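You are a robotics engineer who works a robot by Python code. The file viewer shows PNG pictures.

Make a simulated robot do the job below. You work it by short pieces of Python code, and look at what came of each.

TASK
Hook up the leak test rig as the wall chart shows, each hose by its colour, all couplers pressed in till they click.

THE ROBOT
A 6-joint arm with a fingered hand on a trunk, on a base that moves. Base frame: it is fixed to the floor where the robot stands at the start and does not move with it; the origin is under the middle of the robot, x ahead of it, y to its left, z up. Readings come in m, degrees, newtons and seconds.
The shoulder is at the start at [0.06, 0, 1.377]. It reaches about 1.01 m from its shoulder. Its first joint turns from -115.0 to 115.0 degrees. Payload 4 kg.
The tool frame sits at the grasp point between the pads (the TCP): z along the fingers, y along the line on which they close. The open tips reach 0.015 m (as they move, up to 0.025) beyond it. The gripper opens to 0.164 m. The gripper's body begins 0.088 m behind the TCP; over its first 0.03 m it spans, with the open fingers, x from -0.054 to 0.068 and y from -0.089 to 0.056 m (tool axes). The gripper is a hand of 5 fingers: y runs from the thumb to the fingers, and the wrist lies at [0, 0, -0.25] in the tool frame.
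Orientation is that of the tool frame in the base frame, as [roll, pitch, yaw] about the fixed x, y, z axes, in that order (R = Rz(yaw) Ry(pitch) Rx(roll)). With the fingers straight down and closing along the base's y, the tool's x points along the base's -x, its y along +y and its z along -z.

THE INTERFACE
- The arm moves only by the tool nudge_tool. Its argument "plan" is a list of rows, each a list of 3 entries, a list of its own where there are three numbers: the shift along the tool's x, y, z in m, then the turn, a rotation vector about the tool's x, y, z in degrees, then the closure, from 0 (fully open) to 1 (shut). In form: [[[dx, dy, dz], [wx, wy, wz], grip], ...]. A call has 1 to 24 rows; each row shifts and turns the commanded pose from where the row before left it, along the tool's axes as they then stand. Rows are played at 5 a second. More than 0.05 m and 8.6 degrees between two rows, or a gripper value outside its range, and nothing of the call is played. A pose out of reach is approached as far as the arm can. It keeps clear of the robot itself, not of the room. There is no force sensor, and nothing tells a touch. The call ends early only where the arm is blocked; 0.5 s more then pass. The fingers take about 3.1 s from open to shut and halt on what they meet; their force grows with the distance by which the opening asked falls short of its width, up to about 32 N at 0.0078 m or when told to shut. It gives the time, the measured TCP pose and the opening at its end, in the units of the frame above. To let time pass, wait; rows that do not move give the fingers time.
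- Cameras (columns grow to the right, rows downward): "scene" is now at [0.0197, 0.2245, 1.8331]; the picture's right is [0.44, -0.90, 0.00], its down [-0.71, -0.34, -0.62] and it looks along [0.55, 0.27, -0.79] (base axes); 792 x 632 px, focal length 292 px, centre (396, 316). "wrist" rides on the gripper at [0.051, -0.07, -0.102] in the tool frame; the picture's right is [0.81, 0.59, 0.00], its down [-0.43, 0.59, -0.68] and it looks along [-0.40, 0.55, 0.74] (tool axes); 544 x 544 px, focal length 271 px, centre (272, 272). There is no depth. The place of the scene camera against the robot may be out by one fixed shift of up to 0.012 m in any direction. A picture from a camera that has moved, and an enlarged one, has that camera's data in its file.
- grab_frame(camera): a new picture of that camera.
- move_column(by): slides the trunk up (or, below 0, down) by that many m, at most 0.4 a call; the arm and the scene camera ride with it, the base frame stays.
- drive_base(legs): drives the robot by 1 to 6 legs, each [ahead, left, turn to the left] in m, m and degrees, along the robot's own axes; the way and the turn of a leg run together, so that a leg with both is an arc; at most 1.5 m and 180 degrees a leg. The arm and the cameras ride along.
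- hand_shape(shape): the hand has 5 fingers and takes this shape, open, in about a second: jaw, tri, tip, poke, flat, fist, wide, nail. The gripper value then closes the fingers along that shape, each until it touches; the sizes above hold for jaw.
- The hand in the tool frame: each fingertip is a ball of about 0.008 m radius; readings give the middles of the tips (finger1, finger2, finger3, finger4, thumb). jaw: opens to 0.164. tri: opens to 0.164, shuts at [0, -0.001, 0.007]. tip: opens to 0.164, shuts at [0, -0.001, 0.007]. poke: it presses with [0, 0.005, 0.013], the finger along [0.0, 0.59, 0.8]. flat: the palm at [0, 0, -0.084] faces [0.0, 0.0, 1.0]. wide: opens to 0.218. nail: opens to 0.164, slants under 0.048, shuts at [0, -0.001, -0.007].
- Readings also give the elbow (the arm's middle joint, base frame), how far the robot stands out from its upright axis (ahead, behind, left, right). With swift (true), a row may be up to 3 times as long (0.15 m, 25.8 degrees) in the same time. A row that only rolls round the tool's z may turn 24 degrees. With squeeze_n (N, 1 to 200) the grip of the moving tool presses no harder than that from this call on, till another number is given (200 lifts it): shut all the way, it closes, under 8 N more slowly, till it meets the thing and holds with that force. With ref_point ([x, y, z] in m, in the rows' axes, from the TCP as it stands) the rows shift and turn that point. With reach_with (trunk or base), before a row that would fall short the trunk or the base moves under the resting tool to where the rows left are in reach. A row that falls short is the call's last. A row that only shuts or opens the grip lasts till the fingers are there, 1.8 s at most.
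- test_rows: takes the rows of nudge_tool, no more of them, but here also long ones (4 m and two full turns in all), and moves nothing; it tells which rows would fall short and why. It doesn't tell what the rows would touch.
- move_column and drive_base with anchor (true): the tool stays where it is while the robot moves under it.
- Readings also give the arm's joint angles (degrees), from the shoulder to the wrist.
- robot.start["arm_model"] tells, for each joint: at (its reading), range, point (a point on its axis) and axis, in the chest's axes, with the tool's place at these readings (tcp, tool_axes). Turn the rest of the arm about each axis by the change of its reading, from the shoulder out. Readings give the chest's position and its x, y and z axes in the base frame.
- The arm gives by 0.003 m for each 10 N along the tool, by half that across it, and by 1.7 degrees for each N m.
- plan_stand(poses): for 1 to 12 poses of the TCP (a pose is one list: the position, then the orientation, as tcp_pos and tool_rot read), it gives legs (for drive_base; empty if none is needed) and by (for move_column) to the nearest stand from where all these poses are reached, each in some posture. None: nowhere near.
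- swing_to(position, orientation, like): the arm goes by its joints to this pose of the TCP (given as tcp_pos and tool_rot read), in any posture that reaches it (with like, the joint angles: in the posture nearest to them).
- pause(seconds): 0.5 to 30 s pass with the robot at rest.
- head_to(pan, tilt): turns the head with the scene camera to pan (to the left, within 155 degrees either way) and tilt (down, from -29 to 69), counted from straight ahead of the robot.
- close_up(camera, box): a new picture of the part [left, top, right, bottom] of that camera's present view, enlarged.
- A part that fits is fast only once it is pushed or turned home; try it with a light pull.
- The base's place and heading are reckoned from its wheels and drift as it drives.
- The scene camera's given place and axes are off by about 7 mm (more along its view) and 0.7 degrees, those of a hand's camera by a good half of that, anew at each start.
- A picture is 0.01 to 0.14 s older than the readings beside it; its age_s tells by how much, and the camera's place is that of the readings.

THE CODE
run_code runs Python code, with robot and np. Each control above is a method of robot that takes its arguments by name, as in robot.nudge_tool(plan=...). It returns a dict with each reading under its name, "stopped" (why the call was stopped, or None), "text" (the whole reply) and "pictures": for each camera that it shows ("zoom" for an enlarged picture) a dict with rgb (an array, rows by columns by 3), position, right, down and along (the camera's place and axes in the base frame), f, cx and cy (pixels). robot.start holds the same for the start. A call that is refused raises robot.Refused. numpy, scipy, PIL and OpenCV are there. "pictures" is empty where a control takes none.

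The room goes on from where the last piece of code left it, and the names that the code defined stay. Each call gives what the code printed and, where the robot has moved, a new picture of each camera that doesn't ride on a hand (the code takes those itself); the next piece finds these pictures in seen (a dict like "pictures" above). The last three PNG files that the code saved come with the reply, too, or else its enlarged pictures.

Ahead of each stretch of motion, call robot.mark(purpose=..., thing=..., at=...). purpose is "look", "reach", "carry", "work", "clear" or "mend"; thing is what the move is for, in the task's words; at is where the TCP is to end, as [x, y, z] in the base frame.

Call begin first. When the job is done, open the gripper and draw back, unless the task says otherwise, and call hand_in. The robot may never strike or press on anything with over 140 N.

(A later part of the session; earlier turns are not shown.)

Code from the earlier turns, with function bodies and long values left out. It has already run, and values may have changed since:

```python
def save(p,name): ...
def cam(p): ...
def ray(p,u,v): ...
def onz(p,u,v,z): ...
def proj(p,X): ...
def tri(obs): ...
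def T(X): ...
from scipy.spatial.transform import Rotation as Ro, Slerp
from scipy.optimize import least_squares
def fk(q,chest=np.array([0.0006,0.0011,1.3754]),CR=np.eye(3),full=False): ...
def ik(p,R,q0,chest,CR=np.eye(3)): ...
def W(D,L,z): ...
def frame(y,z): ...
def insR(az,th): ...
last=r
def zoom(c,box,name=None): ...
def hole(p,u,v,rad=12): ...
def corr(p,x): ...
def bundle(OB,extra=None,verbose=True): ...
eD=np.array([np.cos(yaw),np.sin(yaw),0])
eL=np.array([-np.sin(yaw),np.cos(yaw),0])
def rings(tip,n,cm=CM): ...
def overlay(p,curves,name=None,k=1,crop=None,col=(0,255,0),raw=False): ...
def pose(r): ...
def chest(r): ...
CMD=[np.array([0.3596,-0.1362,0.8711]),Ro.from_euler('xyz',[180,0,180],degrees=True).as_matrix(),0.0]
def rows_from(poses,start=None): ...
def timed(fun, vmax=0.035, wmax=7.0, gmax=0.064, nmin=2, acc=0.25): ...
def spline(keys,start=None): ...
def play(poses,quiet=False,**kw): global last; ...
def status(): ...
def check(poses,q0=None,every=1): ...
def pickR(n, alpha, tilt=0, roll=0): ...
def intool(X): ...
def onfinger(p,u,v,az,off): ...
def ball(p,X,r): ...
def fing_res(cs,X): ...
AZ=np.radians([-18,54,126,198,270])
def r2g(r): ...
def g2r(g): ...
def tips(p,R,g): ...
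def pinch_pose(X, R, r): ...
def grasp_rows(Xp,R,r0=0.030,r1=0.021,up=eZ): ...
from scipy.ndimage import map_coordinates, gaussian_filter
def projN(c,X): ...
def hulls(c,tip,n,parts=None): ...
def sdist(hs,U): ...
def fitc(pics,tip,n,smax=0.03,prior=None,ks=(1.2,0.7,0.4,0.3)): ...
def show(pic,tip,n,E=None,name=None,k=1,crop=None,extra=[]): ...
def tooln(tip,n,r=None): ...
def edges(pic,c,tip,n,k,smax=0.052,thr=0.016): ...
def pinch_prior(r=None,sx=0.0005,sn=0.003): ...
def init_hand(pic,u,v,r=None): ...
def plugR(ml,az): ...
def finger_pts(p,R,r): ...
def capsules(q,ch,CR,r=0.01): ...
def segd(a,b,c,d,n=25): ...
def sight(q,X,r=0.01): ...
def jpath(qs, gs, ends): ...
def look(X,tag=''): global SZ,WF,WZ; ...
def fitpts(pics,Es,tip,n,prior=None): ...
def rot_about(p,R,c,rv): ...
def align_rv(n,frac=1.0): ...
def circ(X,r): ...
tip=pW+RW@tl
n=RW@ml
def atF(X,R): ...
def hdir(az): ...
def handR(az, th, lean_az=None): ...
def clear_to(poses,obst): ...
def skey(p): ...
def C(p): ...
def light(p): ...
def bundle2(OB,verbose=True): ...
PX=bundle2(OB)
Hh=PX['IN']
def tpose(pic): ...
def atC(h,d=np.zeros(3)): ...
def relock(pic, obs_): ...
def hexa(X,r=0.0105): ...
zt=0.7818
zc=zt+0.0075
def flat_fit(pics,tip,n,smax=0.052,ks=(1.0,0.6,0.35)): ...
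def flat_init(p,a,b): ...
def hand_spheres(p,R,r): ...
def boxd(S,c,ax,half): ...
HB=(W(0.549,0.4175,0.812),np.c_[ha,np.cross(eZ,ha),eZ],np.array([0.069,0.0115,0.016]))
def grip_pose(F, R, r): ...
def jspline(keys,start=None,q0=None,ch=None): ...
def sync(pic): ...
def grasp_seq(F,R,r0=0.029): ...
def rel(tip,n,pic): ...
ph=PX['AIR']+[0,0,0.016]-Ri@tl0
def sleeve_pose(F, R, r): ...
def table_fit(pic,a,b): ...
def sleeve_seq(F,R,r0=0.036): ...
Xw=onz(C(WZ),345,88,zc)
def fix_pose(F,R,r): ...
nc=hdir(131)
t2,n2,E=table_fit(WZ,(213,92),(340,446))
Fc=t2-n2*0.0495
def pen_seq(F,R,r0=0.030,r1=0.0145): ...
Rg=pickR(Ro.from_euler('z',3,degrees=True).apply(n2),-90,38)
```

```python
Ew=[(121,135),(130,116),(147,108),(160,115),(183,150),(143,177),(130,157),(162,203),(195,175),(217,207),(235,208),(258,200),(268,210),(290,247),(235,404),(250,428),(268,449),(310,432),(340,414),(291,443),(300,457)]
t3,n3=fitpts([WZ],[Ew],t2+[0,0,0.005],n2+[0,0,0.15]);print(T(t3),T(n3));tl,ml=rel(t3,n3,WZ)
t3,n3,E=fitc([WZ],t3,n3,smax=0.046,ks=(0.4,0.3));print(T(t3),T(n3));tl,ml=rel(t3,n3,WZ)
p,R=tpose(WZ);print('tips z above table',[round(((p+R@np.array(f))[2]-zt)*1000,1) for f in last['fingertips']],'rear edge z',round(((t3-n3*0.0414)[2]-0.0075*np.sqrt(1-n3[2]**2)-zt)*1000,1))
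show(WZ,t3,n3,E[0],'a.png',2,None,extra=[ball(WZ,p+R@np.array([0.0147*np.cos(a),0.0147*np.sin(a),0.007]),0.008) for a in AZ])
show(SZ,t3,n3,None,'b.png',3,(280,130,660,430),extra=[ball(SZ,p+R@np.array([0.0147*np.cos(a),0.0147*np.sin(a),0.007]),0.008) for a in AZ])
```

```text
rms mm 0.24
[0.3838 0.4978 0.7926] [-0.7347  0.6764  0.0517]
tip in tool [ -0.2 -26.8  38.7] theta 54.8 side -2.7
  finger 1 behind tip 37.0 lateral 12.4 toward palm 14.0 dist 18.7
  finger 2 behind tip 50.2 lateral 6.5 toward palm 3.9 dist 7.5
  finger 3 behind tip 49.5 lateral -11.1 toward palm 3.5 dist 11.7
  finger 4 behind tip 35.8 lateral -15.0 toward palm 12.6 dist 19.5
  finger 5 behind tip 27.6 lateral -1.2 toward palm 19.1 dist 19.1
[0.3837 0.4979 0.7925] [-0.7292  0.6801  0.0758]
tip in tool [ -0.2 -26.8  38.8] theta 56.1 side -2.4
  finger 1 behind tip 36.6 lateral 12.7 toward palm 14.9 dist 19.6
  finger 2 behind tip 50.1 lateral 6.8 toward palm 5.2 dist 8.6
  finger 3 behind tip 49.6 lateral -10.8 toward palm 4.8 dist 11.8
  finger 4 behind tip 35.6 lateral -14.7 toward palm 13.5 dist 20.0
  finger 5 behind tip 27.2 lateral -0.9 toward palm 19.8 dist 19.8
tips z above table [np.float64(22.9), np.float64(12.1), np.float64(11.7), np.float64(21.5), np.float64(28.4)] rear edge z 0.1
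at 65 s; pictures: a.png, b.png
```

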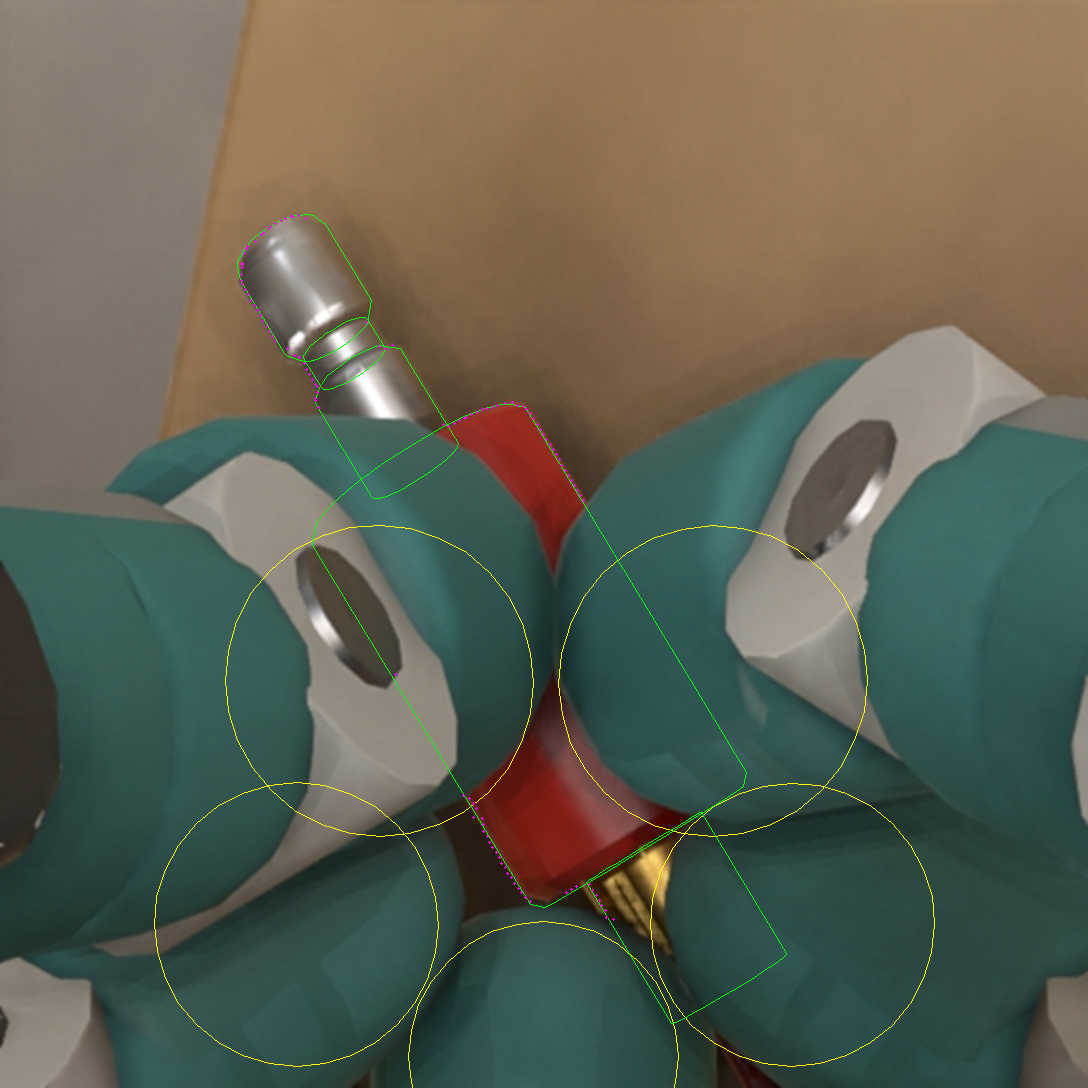

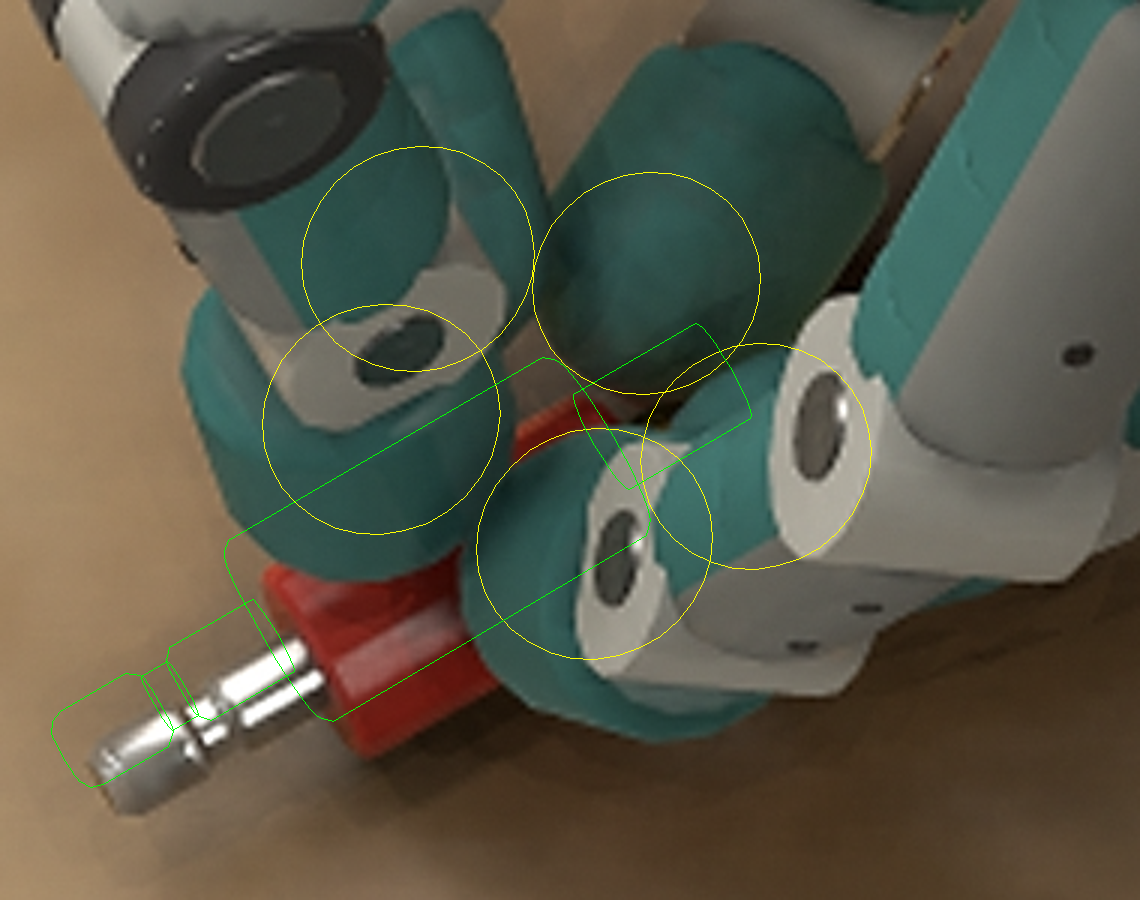

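```python
Fn=CMD[0]+Rg@np.array([0.0008,0.809*0.0145-0.0008,0.007])+[0,0,-0.0018]+n2*0.0005
seq=[(fix_pose(Fn+[0,0,0.0006],Rg,0.0145),Rg,r2g(0.0145)),(fix_pose(Fn,Rg,0.0138),Rg,r2g(0.0129)),(fix_pose(Fn,Rg,0.0122),Rg,r2g(0.0113)),(fix_pose(Fn,Rg,0.0115),Rg,r2g(0.0113)),(fix_pose(Fn,Rg,0.0115),Rg,r2g(0.0113))]
print(T(seq[-1][0]-CMD[0])*1000);play(seq);print(last['fingertips']);look(t2-n2*0.022)
t3,n3,E=fitc([WZ],t3,n3,smax=0.030,ks=(1.5,0.8,0.4,0.3),prior=lambda t,m:np.array([((t-m*0.0414)[2]-zc)/0.0007]));print(T(t3),T(n3));tl,ml=rel(t3,n3,WZ);show(WZ,t3,n3,E[0],'a.png',1)
```

```text
[ 1.  -1.  -3.3]
t 66.4 tcp [0.4169 0.4651 0.8032] err mm [-2.  -0.6  2.9] deg [ 0.1   0.04 -0.11] gap 0.0122 q [-55.3, 45.0, 0.0, 88.9, 45.2, 60.1, 55.5] chest [0.0011, 0.0035, 1.032]
 tips r [8.4 9.6 9.8 7.3 7.9] z [3.4 5.  3.7 3.3 2.9] az [ -18.   38.  145. -163.  -94.]
[[0.008, -0.0026, 0.0034], [0.0076, 0.0059, 0.005], [-0.008, 0.0056, 0.0037], [-0.007, -0.0021, 0.0033], [-0.0005, -0.0079, 0.0029]]
[0.3854 0.4992 0.797 ] [-0.6666  0.7244  0.1758]
tip in tool [  0.9 -33.9  33.6] theta 61.9 side 2.0
  finger 1 behind tip 41.5 lateral 8.5 toward palm 11.9 dist 14.6
  finger 2 behind tip 48.3 lateral 8.4 toward palm 6.5 dist 10.6
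  finger 3 behind tip 49.2 lateral -7.2 toward palm 7.8 dist 10.6
  finger 4 behind tip 42.5 lateral -6.5 toward palm 11.7 dist 13.4
  finger 5 behind tip 37.4 lateral -0.1 toward palm 14.8 dist 14.8
at 66 s; pictures: scene, b.png, c.png, a.png
```

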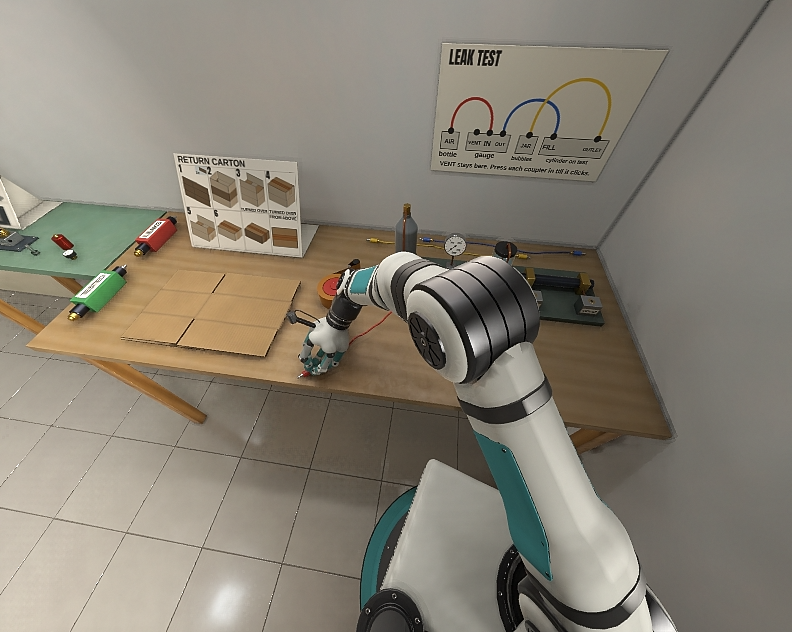

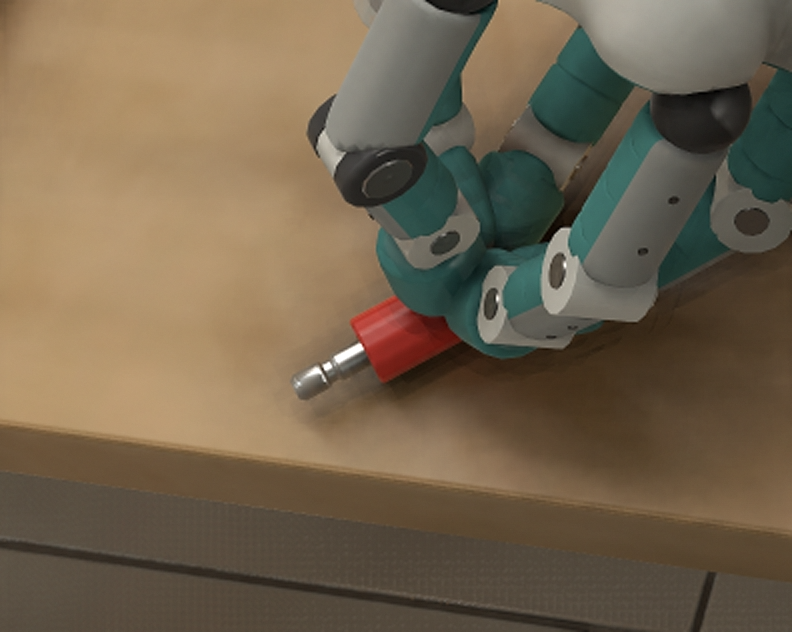

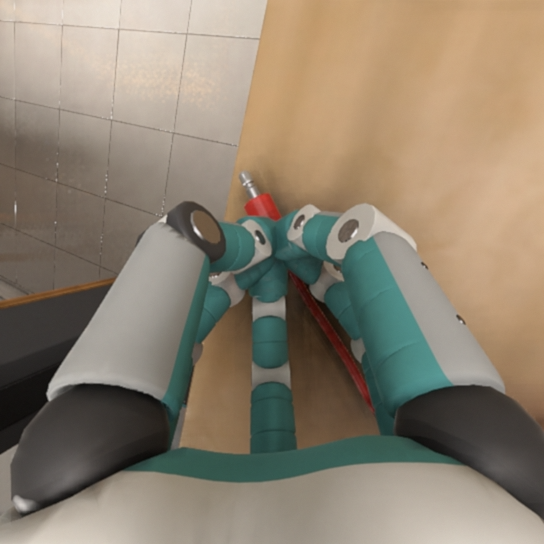

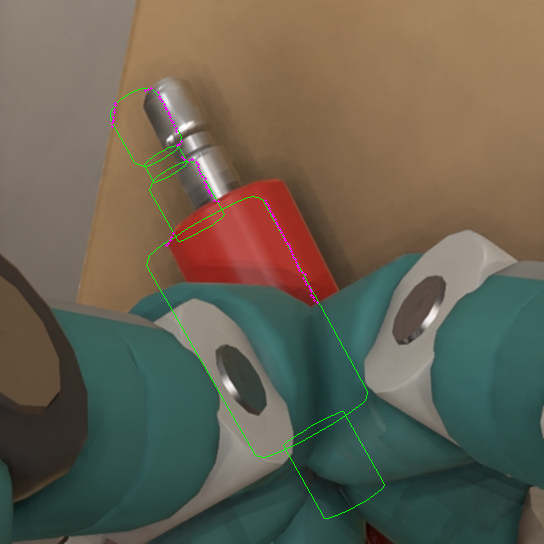

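```python
X=onz(C(WZ),161,85,zc+0.001);X2=onz(C(WZ),282,305,zc);n0=(X-X2)/np.linalg.norm(X-X2)
t3,n3,E=fitc([WZ],X,n0,smax=0.032,ks=(1.0,0.6,0.4,0.3));print(T(t3),T(n3));tl,ml=rel(t3,n3,WZ);show(WZ,t3,n3,E[0],'a.png',2,(100,40,420,400))
X=onz(C(SZ),297,389,zc+0.001);X2=onz(C(SZ),440,322,zc);n0=(X-X2)/np.linalg.norm(X-X2)
ts,ns,E=fitc([SZ],X,n0,smax=0.03,ks=(1.0,0.6,0.4,0.3),prior=lambda t,m:np.array([(t[2]-t3[2])/0.0005]));print(T(ts),T(ns));show(SZ,ts,ns,E[0],'b.png',3,(270,260,520,430))
```

```text
[0.3859 0.5015 0.7915] [-0.6916  0.7217  0.0279]
tip in tool [  2.8 -31.5  38.6] theta 53.4 side 0.8
  finger 1 behind tip 44.1 lateral 5.8 toward palm 11.0 dist 12.5
  finger 2 behind tip 50.0 lateral 5.5 toward palm 4.7 dist 7.2
  finger 3 behind tip 50.8 lateral -10.1 toward palm 5.9 dist 11.7
  finger 4 behind tip 44.8 lateral -9.2 toward palm 10.8 dist 14.2
  finger 5 behind tip 40.3 lateral -2.7 toward palm 14.6 dist 14.9
[0.3821 0.4993 0.7915] [-0.668   0.7435  0.0309]
at 66 s; pictures: a.png, b.png
```

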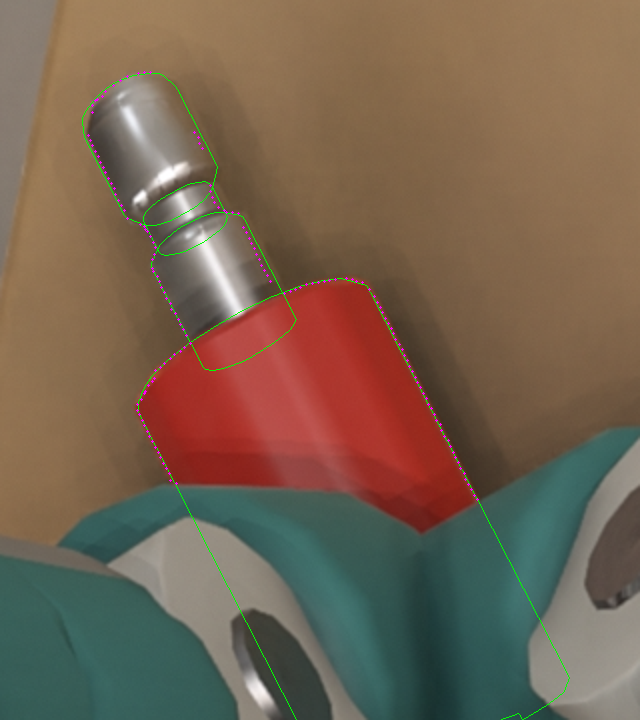

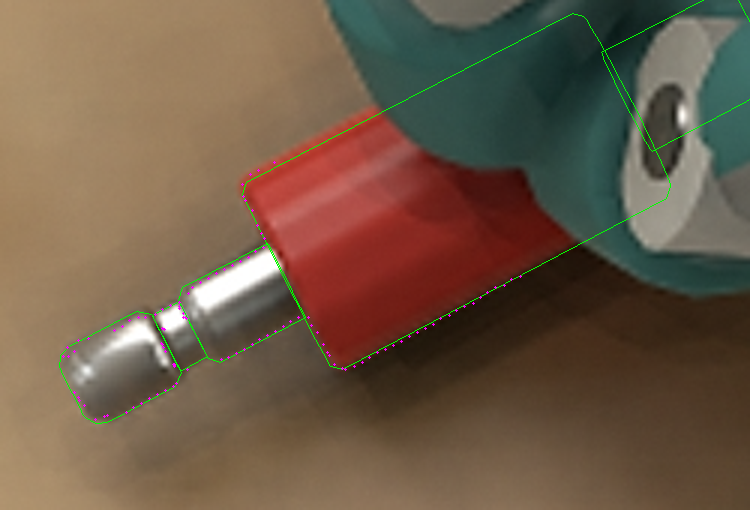

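```python
sync(WZ)
robot.mark(purpose='carry',thing='red hose coupler to AIR',at=[float(x) for x in ph])
play(timed(spline([(CMD[0]+W(0.003,-0.012,0.02),CMD[1],CMD[2])]),vmax=0.008));print(last['fingertips'])
look(CMD[0]+CMD[1]@(tl-ml*0.018))
```

```text
sync shift mm [-0.9 -0.8  2.1] cam-vs-reading [ 1.1 -0.2 -0.8] [0.07 0.19 0.02]
t 67.9 tcp [0.4194 0.452  0.8213] err mm [-1.7 -0.8 -1.1] deg [-0.    0.13 -0.04] gap 0.0124 q [-54.2, 42.4, 0.0, 90.4, 44.3, 61.4, 55.7] chest [0.0011, 0.0035, 1.032]
 tips r [ 8.4 10.1  9.8  7.3  7.9] z [3.4 4.8 3.7 3.3 2.9] az [ -18.   33.  145. -163.  -94.]
[[0.008, -0.0026, 0.0034], [0.0085, 0.0055, 0.0048], [-0.008, 0.0056, 0.0037], [-0.007, -0.0021, 0.0033], [-0.0005, -0.0079, 0.0029]]
at 68 s; pictures: scene, a.png, b.png, c.png
```

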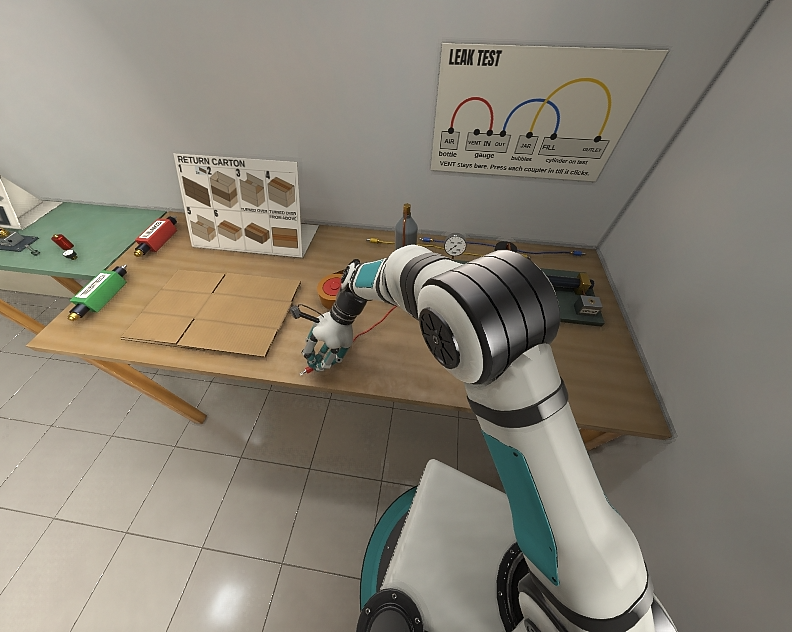

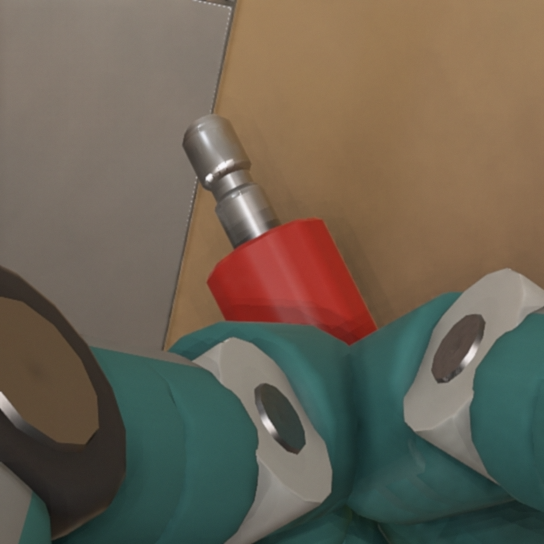

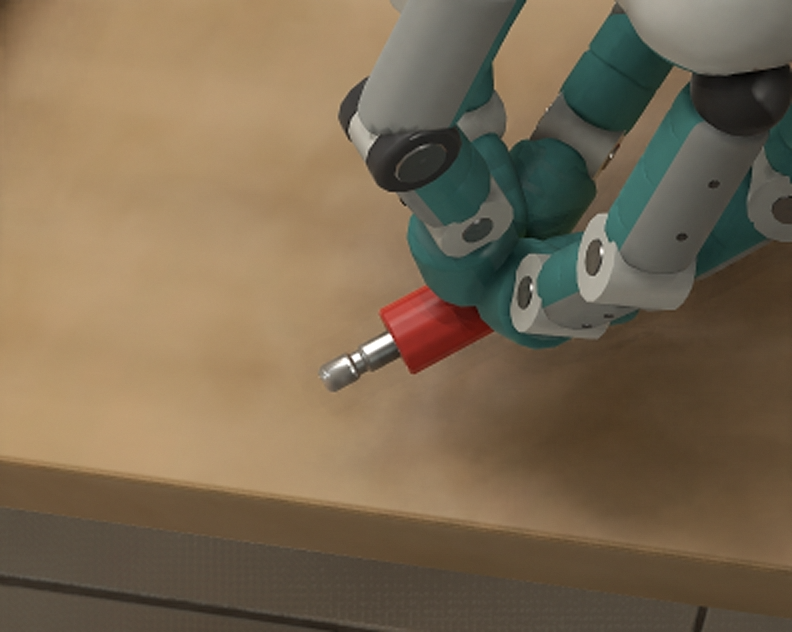

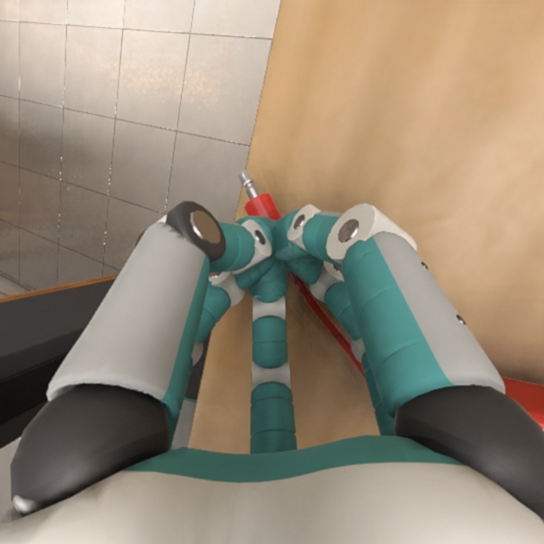

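```python
p,R=tpose(WZ);t3,n3,E=fitc([WZ],p+R@tl,R@ml,smax=0.032,ks=(0.8,0.5,0.3));tl,ml=rel(t3,n3,WZ)
g=CMD[2];sync(WZ)
Ri=plugR(ml,68);ph=PX['AIR']+[0,0,0.016]-Ri@tl
f0=jspline([(ph,Ri,g,[-25,35,0,95,70,50,-118])])
keys=[(W(0.432,0.385,0.850),f0(0.17)[1],g,f0.q(.17)),(W(0.54,0.315,0.905),f0(0.55)[1],g,f0.q(.55)),(W(0.66,0.275,0.921),f0(0.87)[1],g,f0.q(.87)),(ph,Ri,g,f0.q(1))]
path=timed(jspline(keys),vmax=0.03,wmax=7.6);check(path,every=4)
print(len(path),[T(p+R@tl).round(3).tolist() for p,R,g in path[::3]]);cl=[round(boxd(hand_spheres(p,R,0.01),*HB)*1000) for p,R,g in path];print(cl)
if min(cl)>8 and len(path)<=24:
    robot.mark(purpose='carry',thing='red hose coupler to AIR',at=[float(x) for x in ph])
    play(path);look(PX['AIR']+[0,0,0.02]);print(last['fingertips'])
```

```text
tip in tool [  2.7 -31.1  39.3] theta 52.6 side 1.0
  finger 1 behind tip 44.4 lateral 6.1 toward palm 11.3 dist 12.8
  finger 2 behind tip 49.9 lateral 6.7 toward palm 5.3 dist 8.5
  finger 3 behind tip 51.0 lateral -9.8 toward palm 6.1 dist 11.5
  finger 4 behind tip 45.1 lateral -8.9 toward palm 11.1 dist 14.2
  finger 5 behind tip 40.6 lateral -2.5 toward palm 14.9 dist 15.1
sync shift mm [-0.7  0.6 -1.1] cam-vs-reading [ 1.   1.4 -0. ] [-0.   -0.09 -0.04]
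0 [0.4205 0.4479 0.8234] [-54.  42.  91.  45.  61.  53.] 0.0 0.96
4 [0.4392 0.3819 0.8544] [-46.  32. 104.  51.  57.  18.] 0.0 0.96
8 [0.5009 0.3445 0.8898] [-38.  29. 105.  56.  56. -16.] 0.0 0.96
12 [0.5552 0.3067 0.9078] [-32.  28. 105.  61.  54. -50.] 0.0 0.96
16 [0.6372 0.2805 0.92  ] [-28.  32.  98.  66.  51. -82.] 0.0 0.96
20 [0.703  0.2657 0.9088] [ -26.   37.   93.   73.   45. -112.] 0.0 0.96
21 [0.7064 0.2652 0.907 ] [ -26.   38.   92.   74.   45. -113.] 0.0 0.96
22 [[0.388, 0.484, 0.812], [0.388, 0.423, 0.833], [0.433, 0.393, 0.857], [0.478, 0.359, 0.872], [0.524, 0.327, 0.874], [0.596, 0.304, 0.875], [0.668, 0.286, 0.872], [0.709, 0.277, 0.858]]
[2, -5, 5, 15, 21, 28, 36, 49, 64, 78, 90, 100, 110, 120, 130, 141, 150, 157, 164, 169, 171, 172]
at 68 s; pictures: none, as the robot has not moved
```

```python
keys=[(CMD[0]+W(-0.002,-0.018,0.028),f0(0.04)[1],g,f0.q(.04)),(W(0.44,0.375,0.875),f0(0.22)[1],g,f0.q(.22)),(W(0.54,0.315,0.908),f0(0.55)[1],g,f0.q(.55)),(W(0.66,0.275,0.921),f0(0.87)[1],g,f0.q(.87)),(ph,Ri,g,f0.q(1))]
path=timed(jspline(keys),vmax=0.03,wmax=7.6)
cl=[round(boxd(hand_spheres(p,R,0.01),*HB)*1000) for p,R,g in path];print(len(path),cl, round(boxd(hand_spheres(CMD[0],CMD[1],0.01),*HB)*1000))
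if min(cl)>=5 and len(path)<=24:
    robot.mark(purpose='carry',thing='red hose coupler to AIR',at=[float(x) for x in ph])
    play(path);look(PX['AIR']+[0,0,0.02]);print(last['fingertips'])
```

```text
22 [6, 10, 23, 33, 39, 42, 46, 53, 65, 78, 90, 101, 111, 121, 131, 141, 150, 157, 163, 169, 171, 172] 5
t 72.7 tcp [0.7072 0.2648 0.9086] err mm [ 0.8 -0.4  1.6] deg [ 0.04 -0.18 -0.21] gap 0.0125 q [-26.5, 37.0, 0.0, 92.6, 73.6, 44.7, -113.4] chest [0.0013, 0.0023, 1.0312]
 tips r [ 8.4 10.1  9.8  7.3  7.9] z [3.4 4.8 3.7 3.3 2.9] az [ -18.   33.  145. -163.  -94.]
[[0.008, -0.0026, 0.0034], [0.0085, 0.0055, 0.0048], [-0.008, 0.0056, 0.0037], [-0.007, -0.0021, 0.0033], [-0.0005, -0.0079, 0.0029]]
at 73 s; pictures: scene, a.png, b.png, c.png
```

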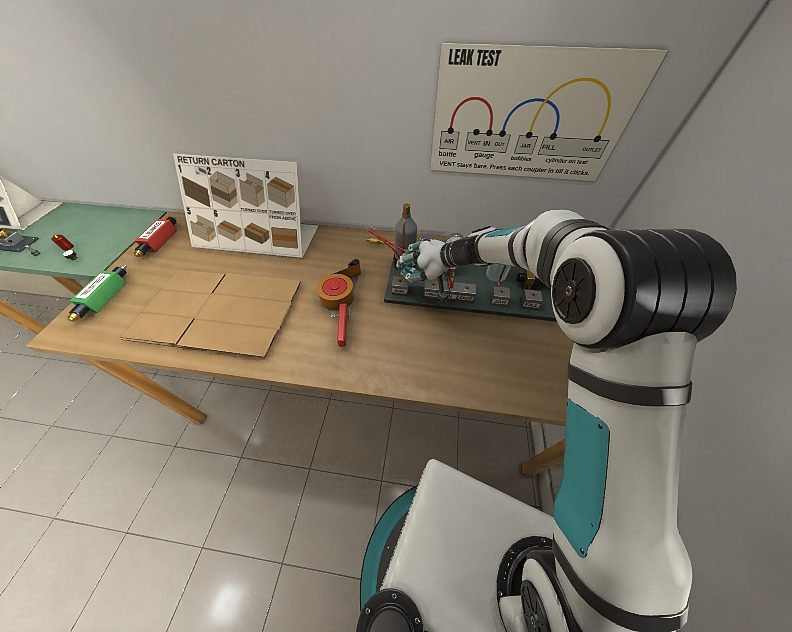

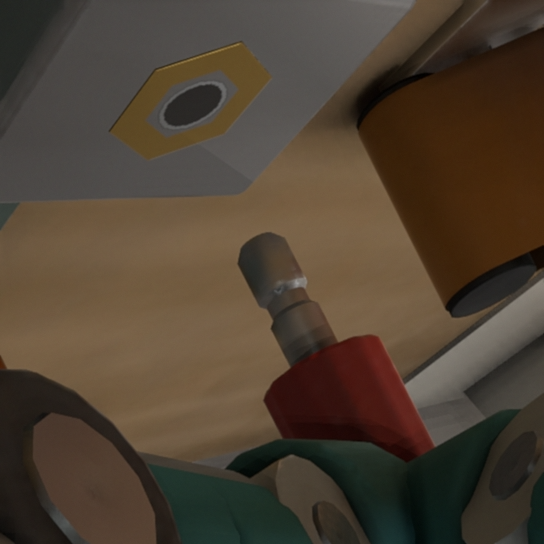

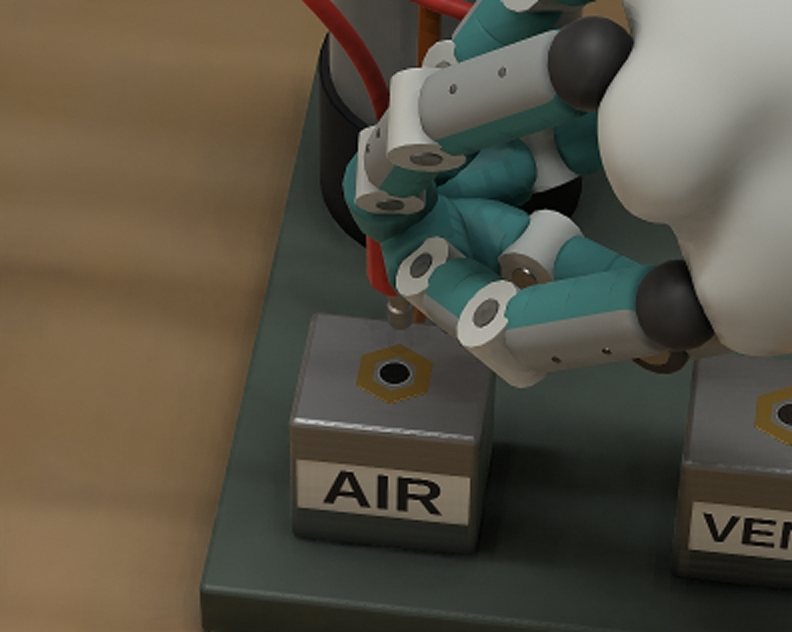

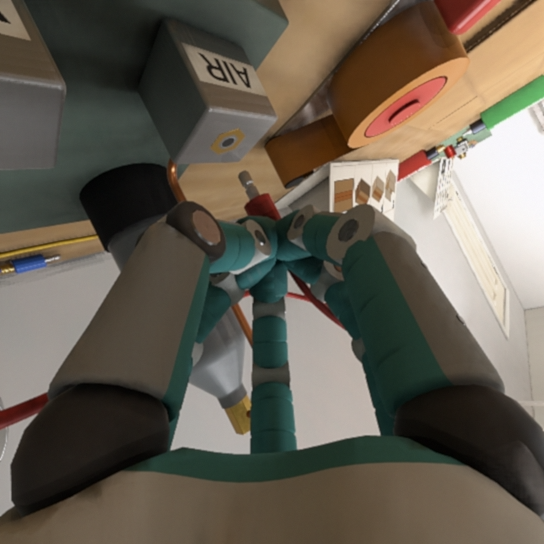

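```python
def measure(port,hw,hs,tw,ts):
    global Hh,tip,n,tl,ml
    hw=hole(WZ,*hw,45) if len(hw)==2 else hw[:2];hs=hole(SZ,*hs,22) if len(hs)==2 else hs[:2]
    relock(SZ,[(SZ,PX[port],*hs)]);print('wrist shift',relock(WZ,[(WZ,PX[port],*hw)]));Hh=PX[port].copy()
    print('hole res',np.round(proj(C(WZ),Hh)-hw,1),np.round(proj(C(SZ),Hh)-hs,1))
    p,R=tpose(WZ);t_,n_,E=fitc([WZ],p+R@tl,R@ml,smax=0.032,ks=(1.0,0.6,0.4,0.3));print('wrist-only tip',T(t_-Hh)*1000,'axis',T(n_),len(E[0]))
    X,e=tri([(C(WZ),*(tw or proj(C(WZ),t_))),(C(SZ),*ts)]);print('two-camera tip',T(X-Hh)*1000,e)
    tip,n=X,n_;tl,ml=rel(tip,n,WZ)
    u,v=proj(C(WZ),(tip+Hh)/2).astype(int);show(WZ,t_,n_,E[0],'a.png',2,(u-170,v-130,u+230,v+290),extra=[circ(Hh,0.0035),[Hh,Hh+[0,0,0.03]]])
    u,v=proj(C(SZ),(tip+Hh)/2).astype(int);show(SZ,tip,n,None,'b.png',4,(u-80,v-130,u+80,v+70),extra=[circ(Hh,0.0035),[Hh,Hh+[0,0,0.03]]])
measure('AIR',(192,104),(395,373),None,(399,321))
Z2=zoom('scene',[345,195,505,323],'c.png')
```

```text
wrist shift [0.  0.9 0.4]
hole res [0.  0.2] [ 0.2 -0.1]
wrist-only tip [ 1.2  0.9 16.9] axis [-0.0045 -0.0106 -0.9999] 193
two-camera tip [ 0.2 -0.7 17.9] [array([-0.9,  3.2]), array([-0.6,  1.4])]
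tip in tool [  3.1 -31.5  37.3] theta 53.3 side 1.4
  finger 1 behind tip 43.3 lateral 6.0 toward palm 9.8 dist 11.5
  finger 2 behind tip 49.0 lateral 6.6 toward palm 3.9 dist 7.6
  finger 3 behind tip 50.1 lateral -9.9 toward palm 4.7 dist 10.9
  finger 4 behind tip 44.1 lateral -9.0 toward palm 9.6 dist 13.2
  finger 5 behind tip 39.6 lateral -2.6 toward palm 13.4 dist 13.7
at 73 s; pictures: a.png, b.png, c.png
```

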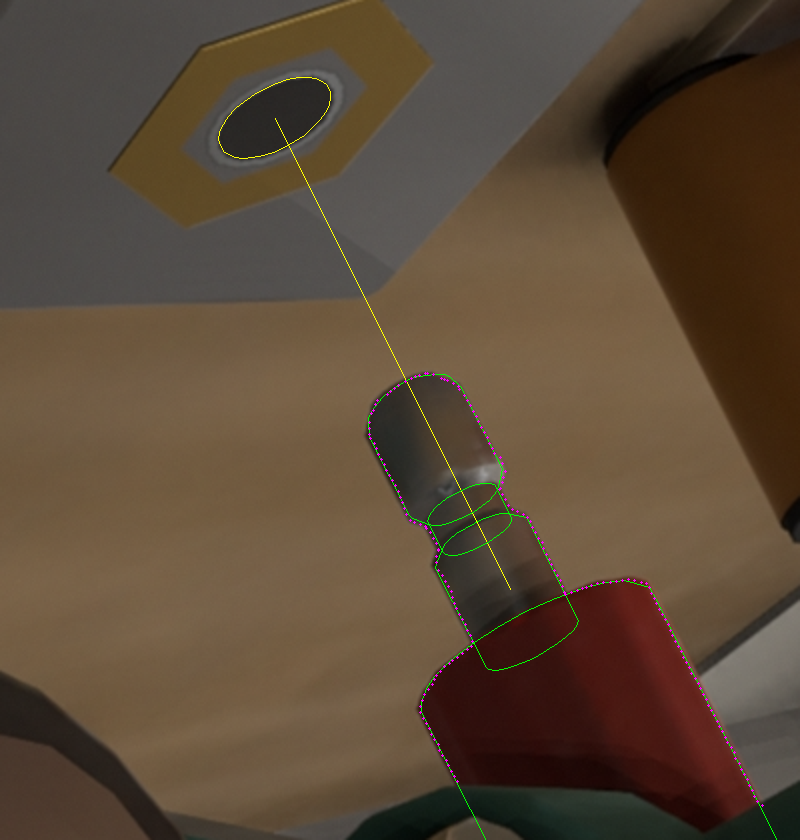

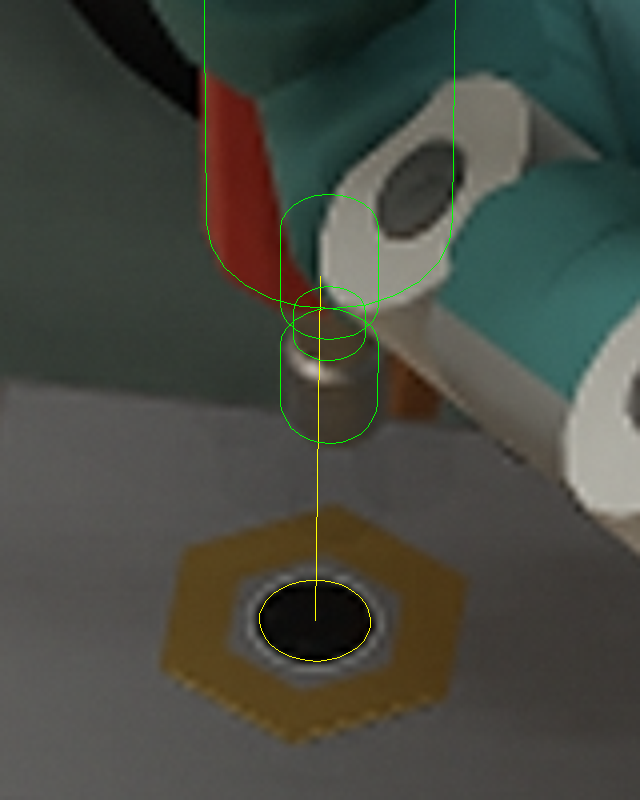

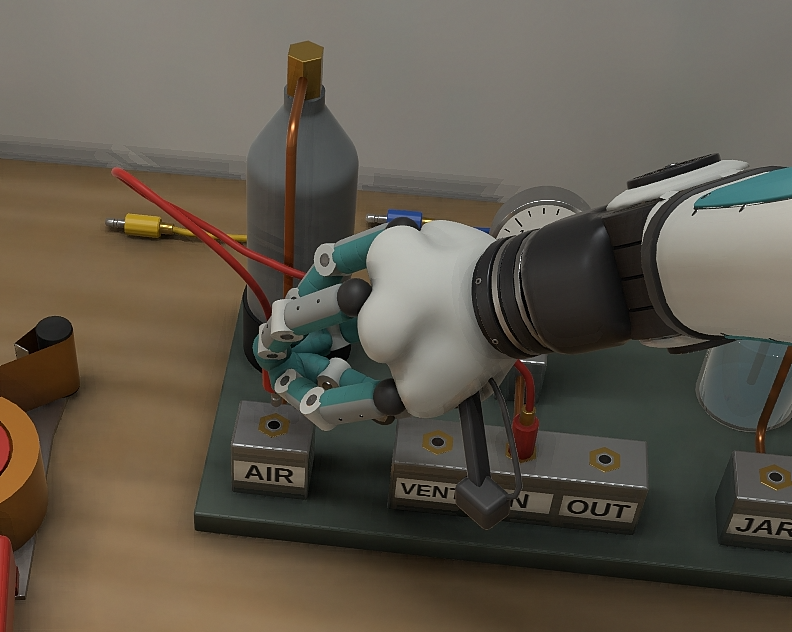

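```python
g=CMD[2];d=Hh-tip+W(-0.0002,-0.0002,0)
robot.mark(purpose='work',thing='red hose coupler into AIR',at=[float(x) for x in CMD[0]+d-[0,0,0.016]])
p0=CMD[0].copy();dh=d*[1,1,0];dz=d[2]
play([(p0+dh*a+[0,0,z],CMD[1],g) for a,z in [(0.6,-0.002),(1,-0.007),(1,dz+0.005),(1,dz+0.0015),(1,dz-0.0015),(1,dz-0.0045),(1,dz-0.006)]]);print(last['fingertips'])
look(Hh+[0,0,0.012])
```

```text
t 74.5 tcp [0.7058 0.2646 0.8889] err mm [-0.1 -1.1  5.7] deg [-0.25 -0.26 -0.15] gap 0.0125 q [-26.4, 38.9, 0.0, 92.9, 76.1, 44.3, -116.7] chest [0.001, 0.0008, 1.0302]
 tips r [ 8.4 10.1  9.8  7.3  7.9] z [3.4 4.8 3.7 3.3 2.9] az [ -18.   33.  145. -163.  -94.]
[[0.008, -0.0026, 0.0034], [0.0085, 0.0055, 0.0048], [-0.008, 0.0056, 0.0037], [-0.007, -0.0021, 0.0033], [-0.0005, -0.0079, 0.0029]]
at 75 s; pictures: scene, a.png, b.png, c.png
```

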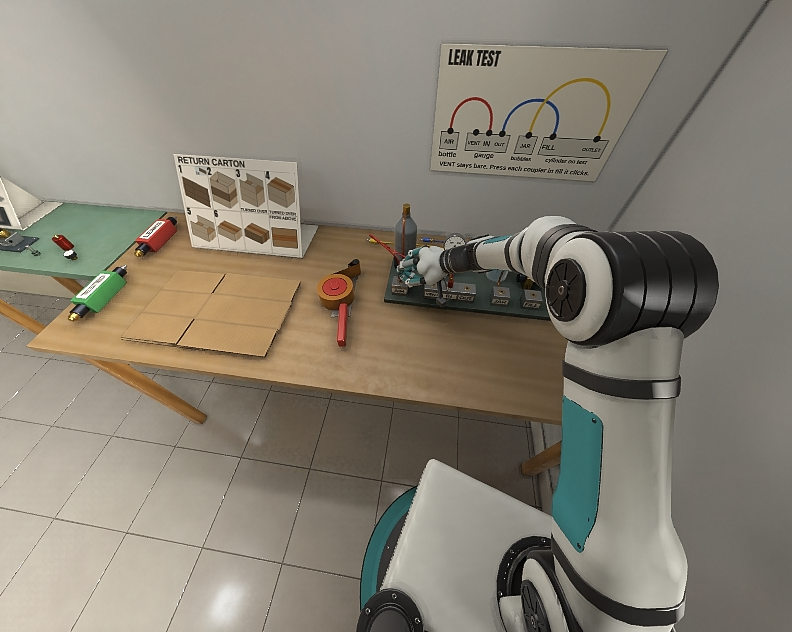

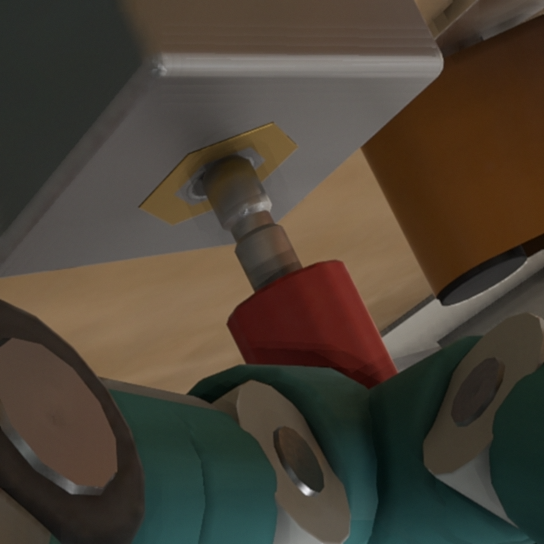

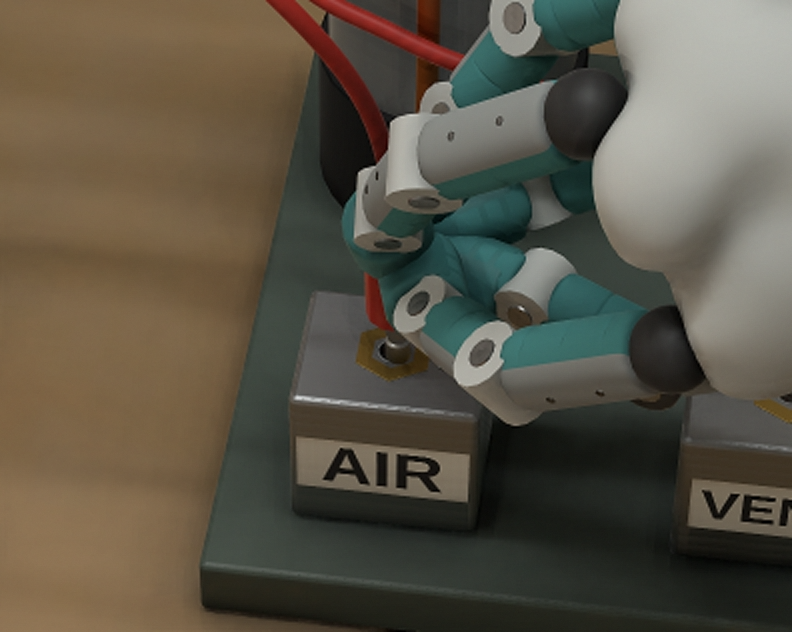

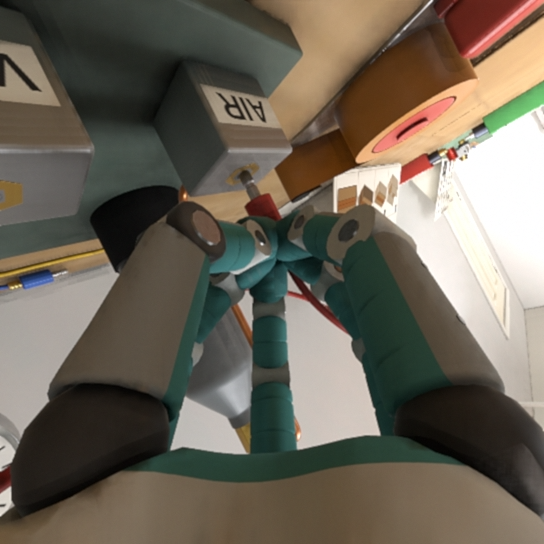

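```python
print(relock(SZ,[(SZ,Hh,392.5,352)]),relock(WZ,[(WZ,Hh,(140+274+297+163)/4+2.5,(207+122+145+225)/4-0.5)]))
p,R=tpose(WZ);t_,n_,E=fitc([WZ],p+R@tl,R@ml,smax=0.032,ks=(1.0,0.6,0.4,0.3));print('wrist-only tip',T(t_-Hh)*1000,'axis',T(n_))
X,e=tri([(C(WZ),*proj(C(WZ),t_)),(C(SZ),398.5,352.5)]);print(T(X-Hh)*1000,e)
show(WZ,X,n_,None,'a.png',4,(130,110,330,290),extra=[circ(Hh,0.0035),hexa(Hh)]);show(SZ,X,n_,None,'b.png',8,(345,305,445,390),extra=[circ(Hh,0.0035),hexa(Hh)])
```

```text
[ 0.2 -0.1 -0. ] [0.4 0.5 0.2]
wrist-only tip [-1.4 -0.8 -0.5] axis [-0.0457 -0.0423 -0.9981]
[-1.1 -1.2  0.1] [array([-2. ,  6.3]), array([-1.1,  2.7])]
at 75 s; pictures: a.png, b.png
```

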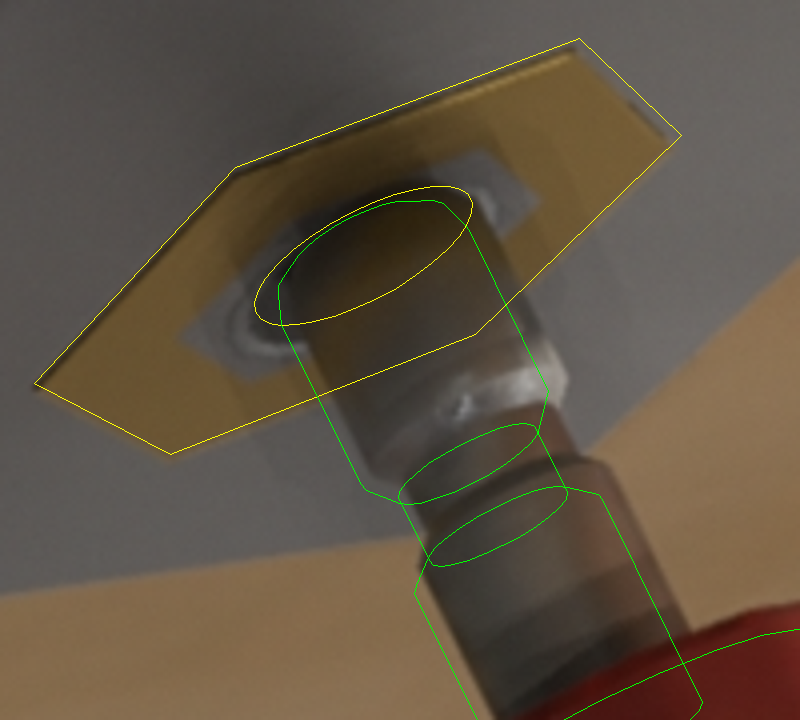

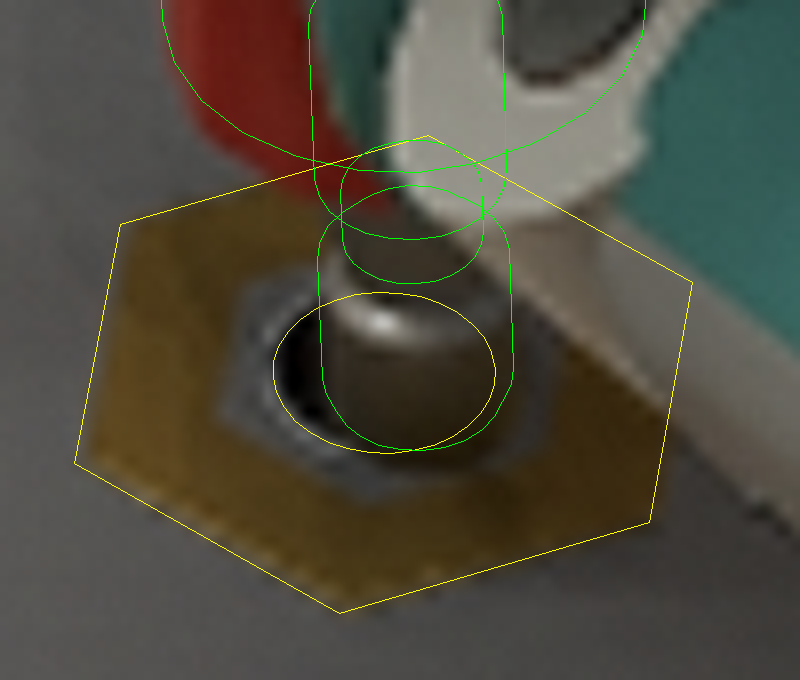

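```python
robot.mark(purpose='mend',thing='red coupler off the rim of AIR',at=[float(x) for x in CMD[0]+W(0.0016,0.0014,0.0075)])
p0=CMD[0].copy();c=W(0.0016,0.0014,0)
play([(p0+[0,0,0.004],CMD[1],g),(p0+c*0.3+[0,0,0.007],CMD[1],g),(p0+c+[0,0,0.0078],CMD[1],g)])
look(Hh+[0,0,0.012])
def hexc(pic,X):
    # centre of the brass hexagon by fitting its outline in the picture
    c=C(pic);img=gaussian_filter(np.asarray(pic['rgb']).astype(float),(0.8,0.8,0))+1;yl=(img[...,0]-img[...,2])/img.sum(2);U=projN(c,np.array(hexa(X,0.0103)));sh=np.zeros(2);k=max(5,np.linalg.norm(U[0]-U[3])*0.09)
    for it in range(3):
        A=[];b=[]
        for P0,P1 in zip(U[:-1],U[1:]):
            e=P1-P0;nn=np.array([e[1],-e[0]])/np.linalg.norm(e);nn*=np.sign(nn@(P0-U[:6].mean(0)))
            for t in np.linspace(0.12,0.88,12):
                o=np.arange(-k,k+.01,0.25);Q=P0+e*t+sh+np.outer(o,nn)-.5;v=map_coordinates(yl,[Q[:,1],Q[:,0]],order=1);gq=v[:-8]-v[8:];i=gq.argmax()
                if gq[i]>0.1 and 0<i<len(gq)-1 and v[min(i+14,len(v)-1)]<0.12 and v[min(i+14,len(v)-1)]>-0.1: A.append(np.r_[nn,1]);b.append(o[i+4])
        A=np.array(A);b=np.array(b);x=least_squares(lambda x:np.r_[A@x-b,x[2]*2],np.zeros(3),loss='soft_l1',f_scale=0.5).x;sh+=x[:2];k=max(3,k*0.5)
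    return proj(c,X)+sh,len(b)
def lock(port):
    global Hh
    Hh=PX[port].copy()
    for pic in (SZ,WZ):
        h,m=hexc(pic,Hh);print(relock(pic,[(pic,Hh,*h)]),m,end=' ')
    print()
def near(ts=None):
    global tip,n,tl,ml
    p,R=tpose(WZ);t_,n_,E=fitc([WZ],p+R@tl,R@ml,smax=0.032,ks=(1.0,0.6,0.4,0.3));print('wrist-only tip',T(t_-Hh)*1000,'axis',T(n_),len(E[0]))
    tip,n=t_,n_
    u,v=proj(C(WZ),Hh).astype(int);show(WZ,t_,n_,E[0],'a.png',3,(u-100,v-60,u+170,v+220),extra=[circ(Hh,0.0035),hexa(Hh),[Hh,Hh+[0,0,0.03]]])
    u,v=proj(C(SZ),Hh).astype(int);show(SZ,t_,n_,None,'b.png',7,(u-55,v-75,u+55,v+40),extra=[circ(Hh,0.0035),hexa(Hh),[Hh,Hh+[0,0,0.03]]])
lock('AIR');near()
```

```text
t 75.5 tcp [0.7075 0.2656 0.8918] err mm [-0.1 -1.4  0.8] deg [ 0.05 -0.34 -0.09] gap 0.0124 q [-26.5, 38.7, 0.0, 92.5, 75.1, 44.3, -115.5] chest [0.0025, 0.0026, 1.031]
 tips r [ 8.4 10.1  9.8  7.3  7.9] z [3.4 4.8 3.7 3.3 2.9] az [ -18.   33.  145. -163.  -94.]
[ 0.  -0.1 -0. ] 53 [-0.4  0.2  0. ] 43 
wrist-only tip [1.5 1.1 1.6] axis [-0.0084 -0.0078 -0.9999] 184
at 76 s; pictures: scene, c.png, a.png, b.png
```

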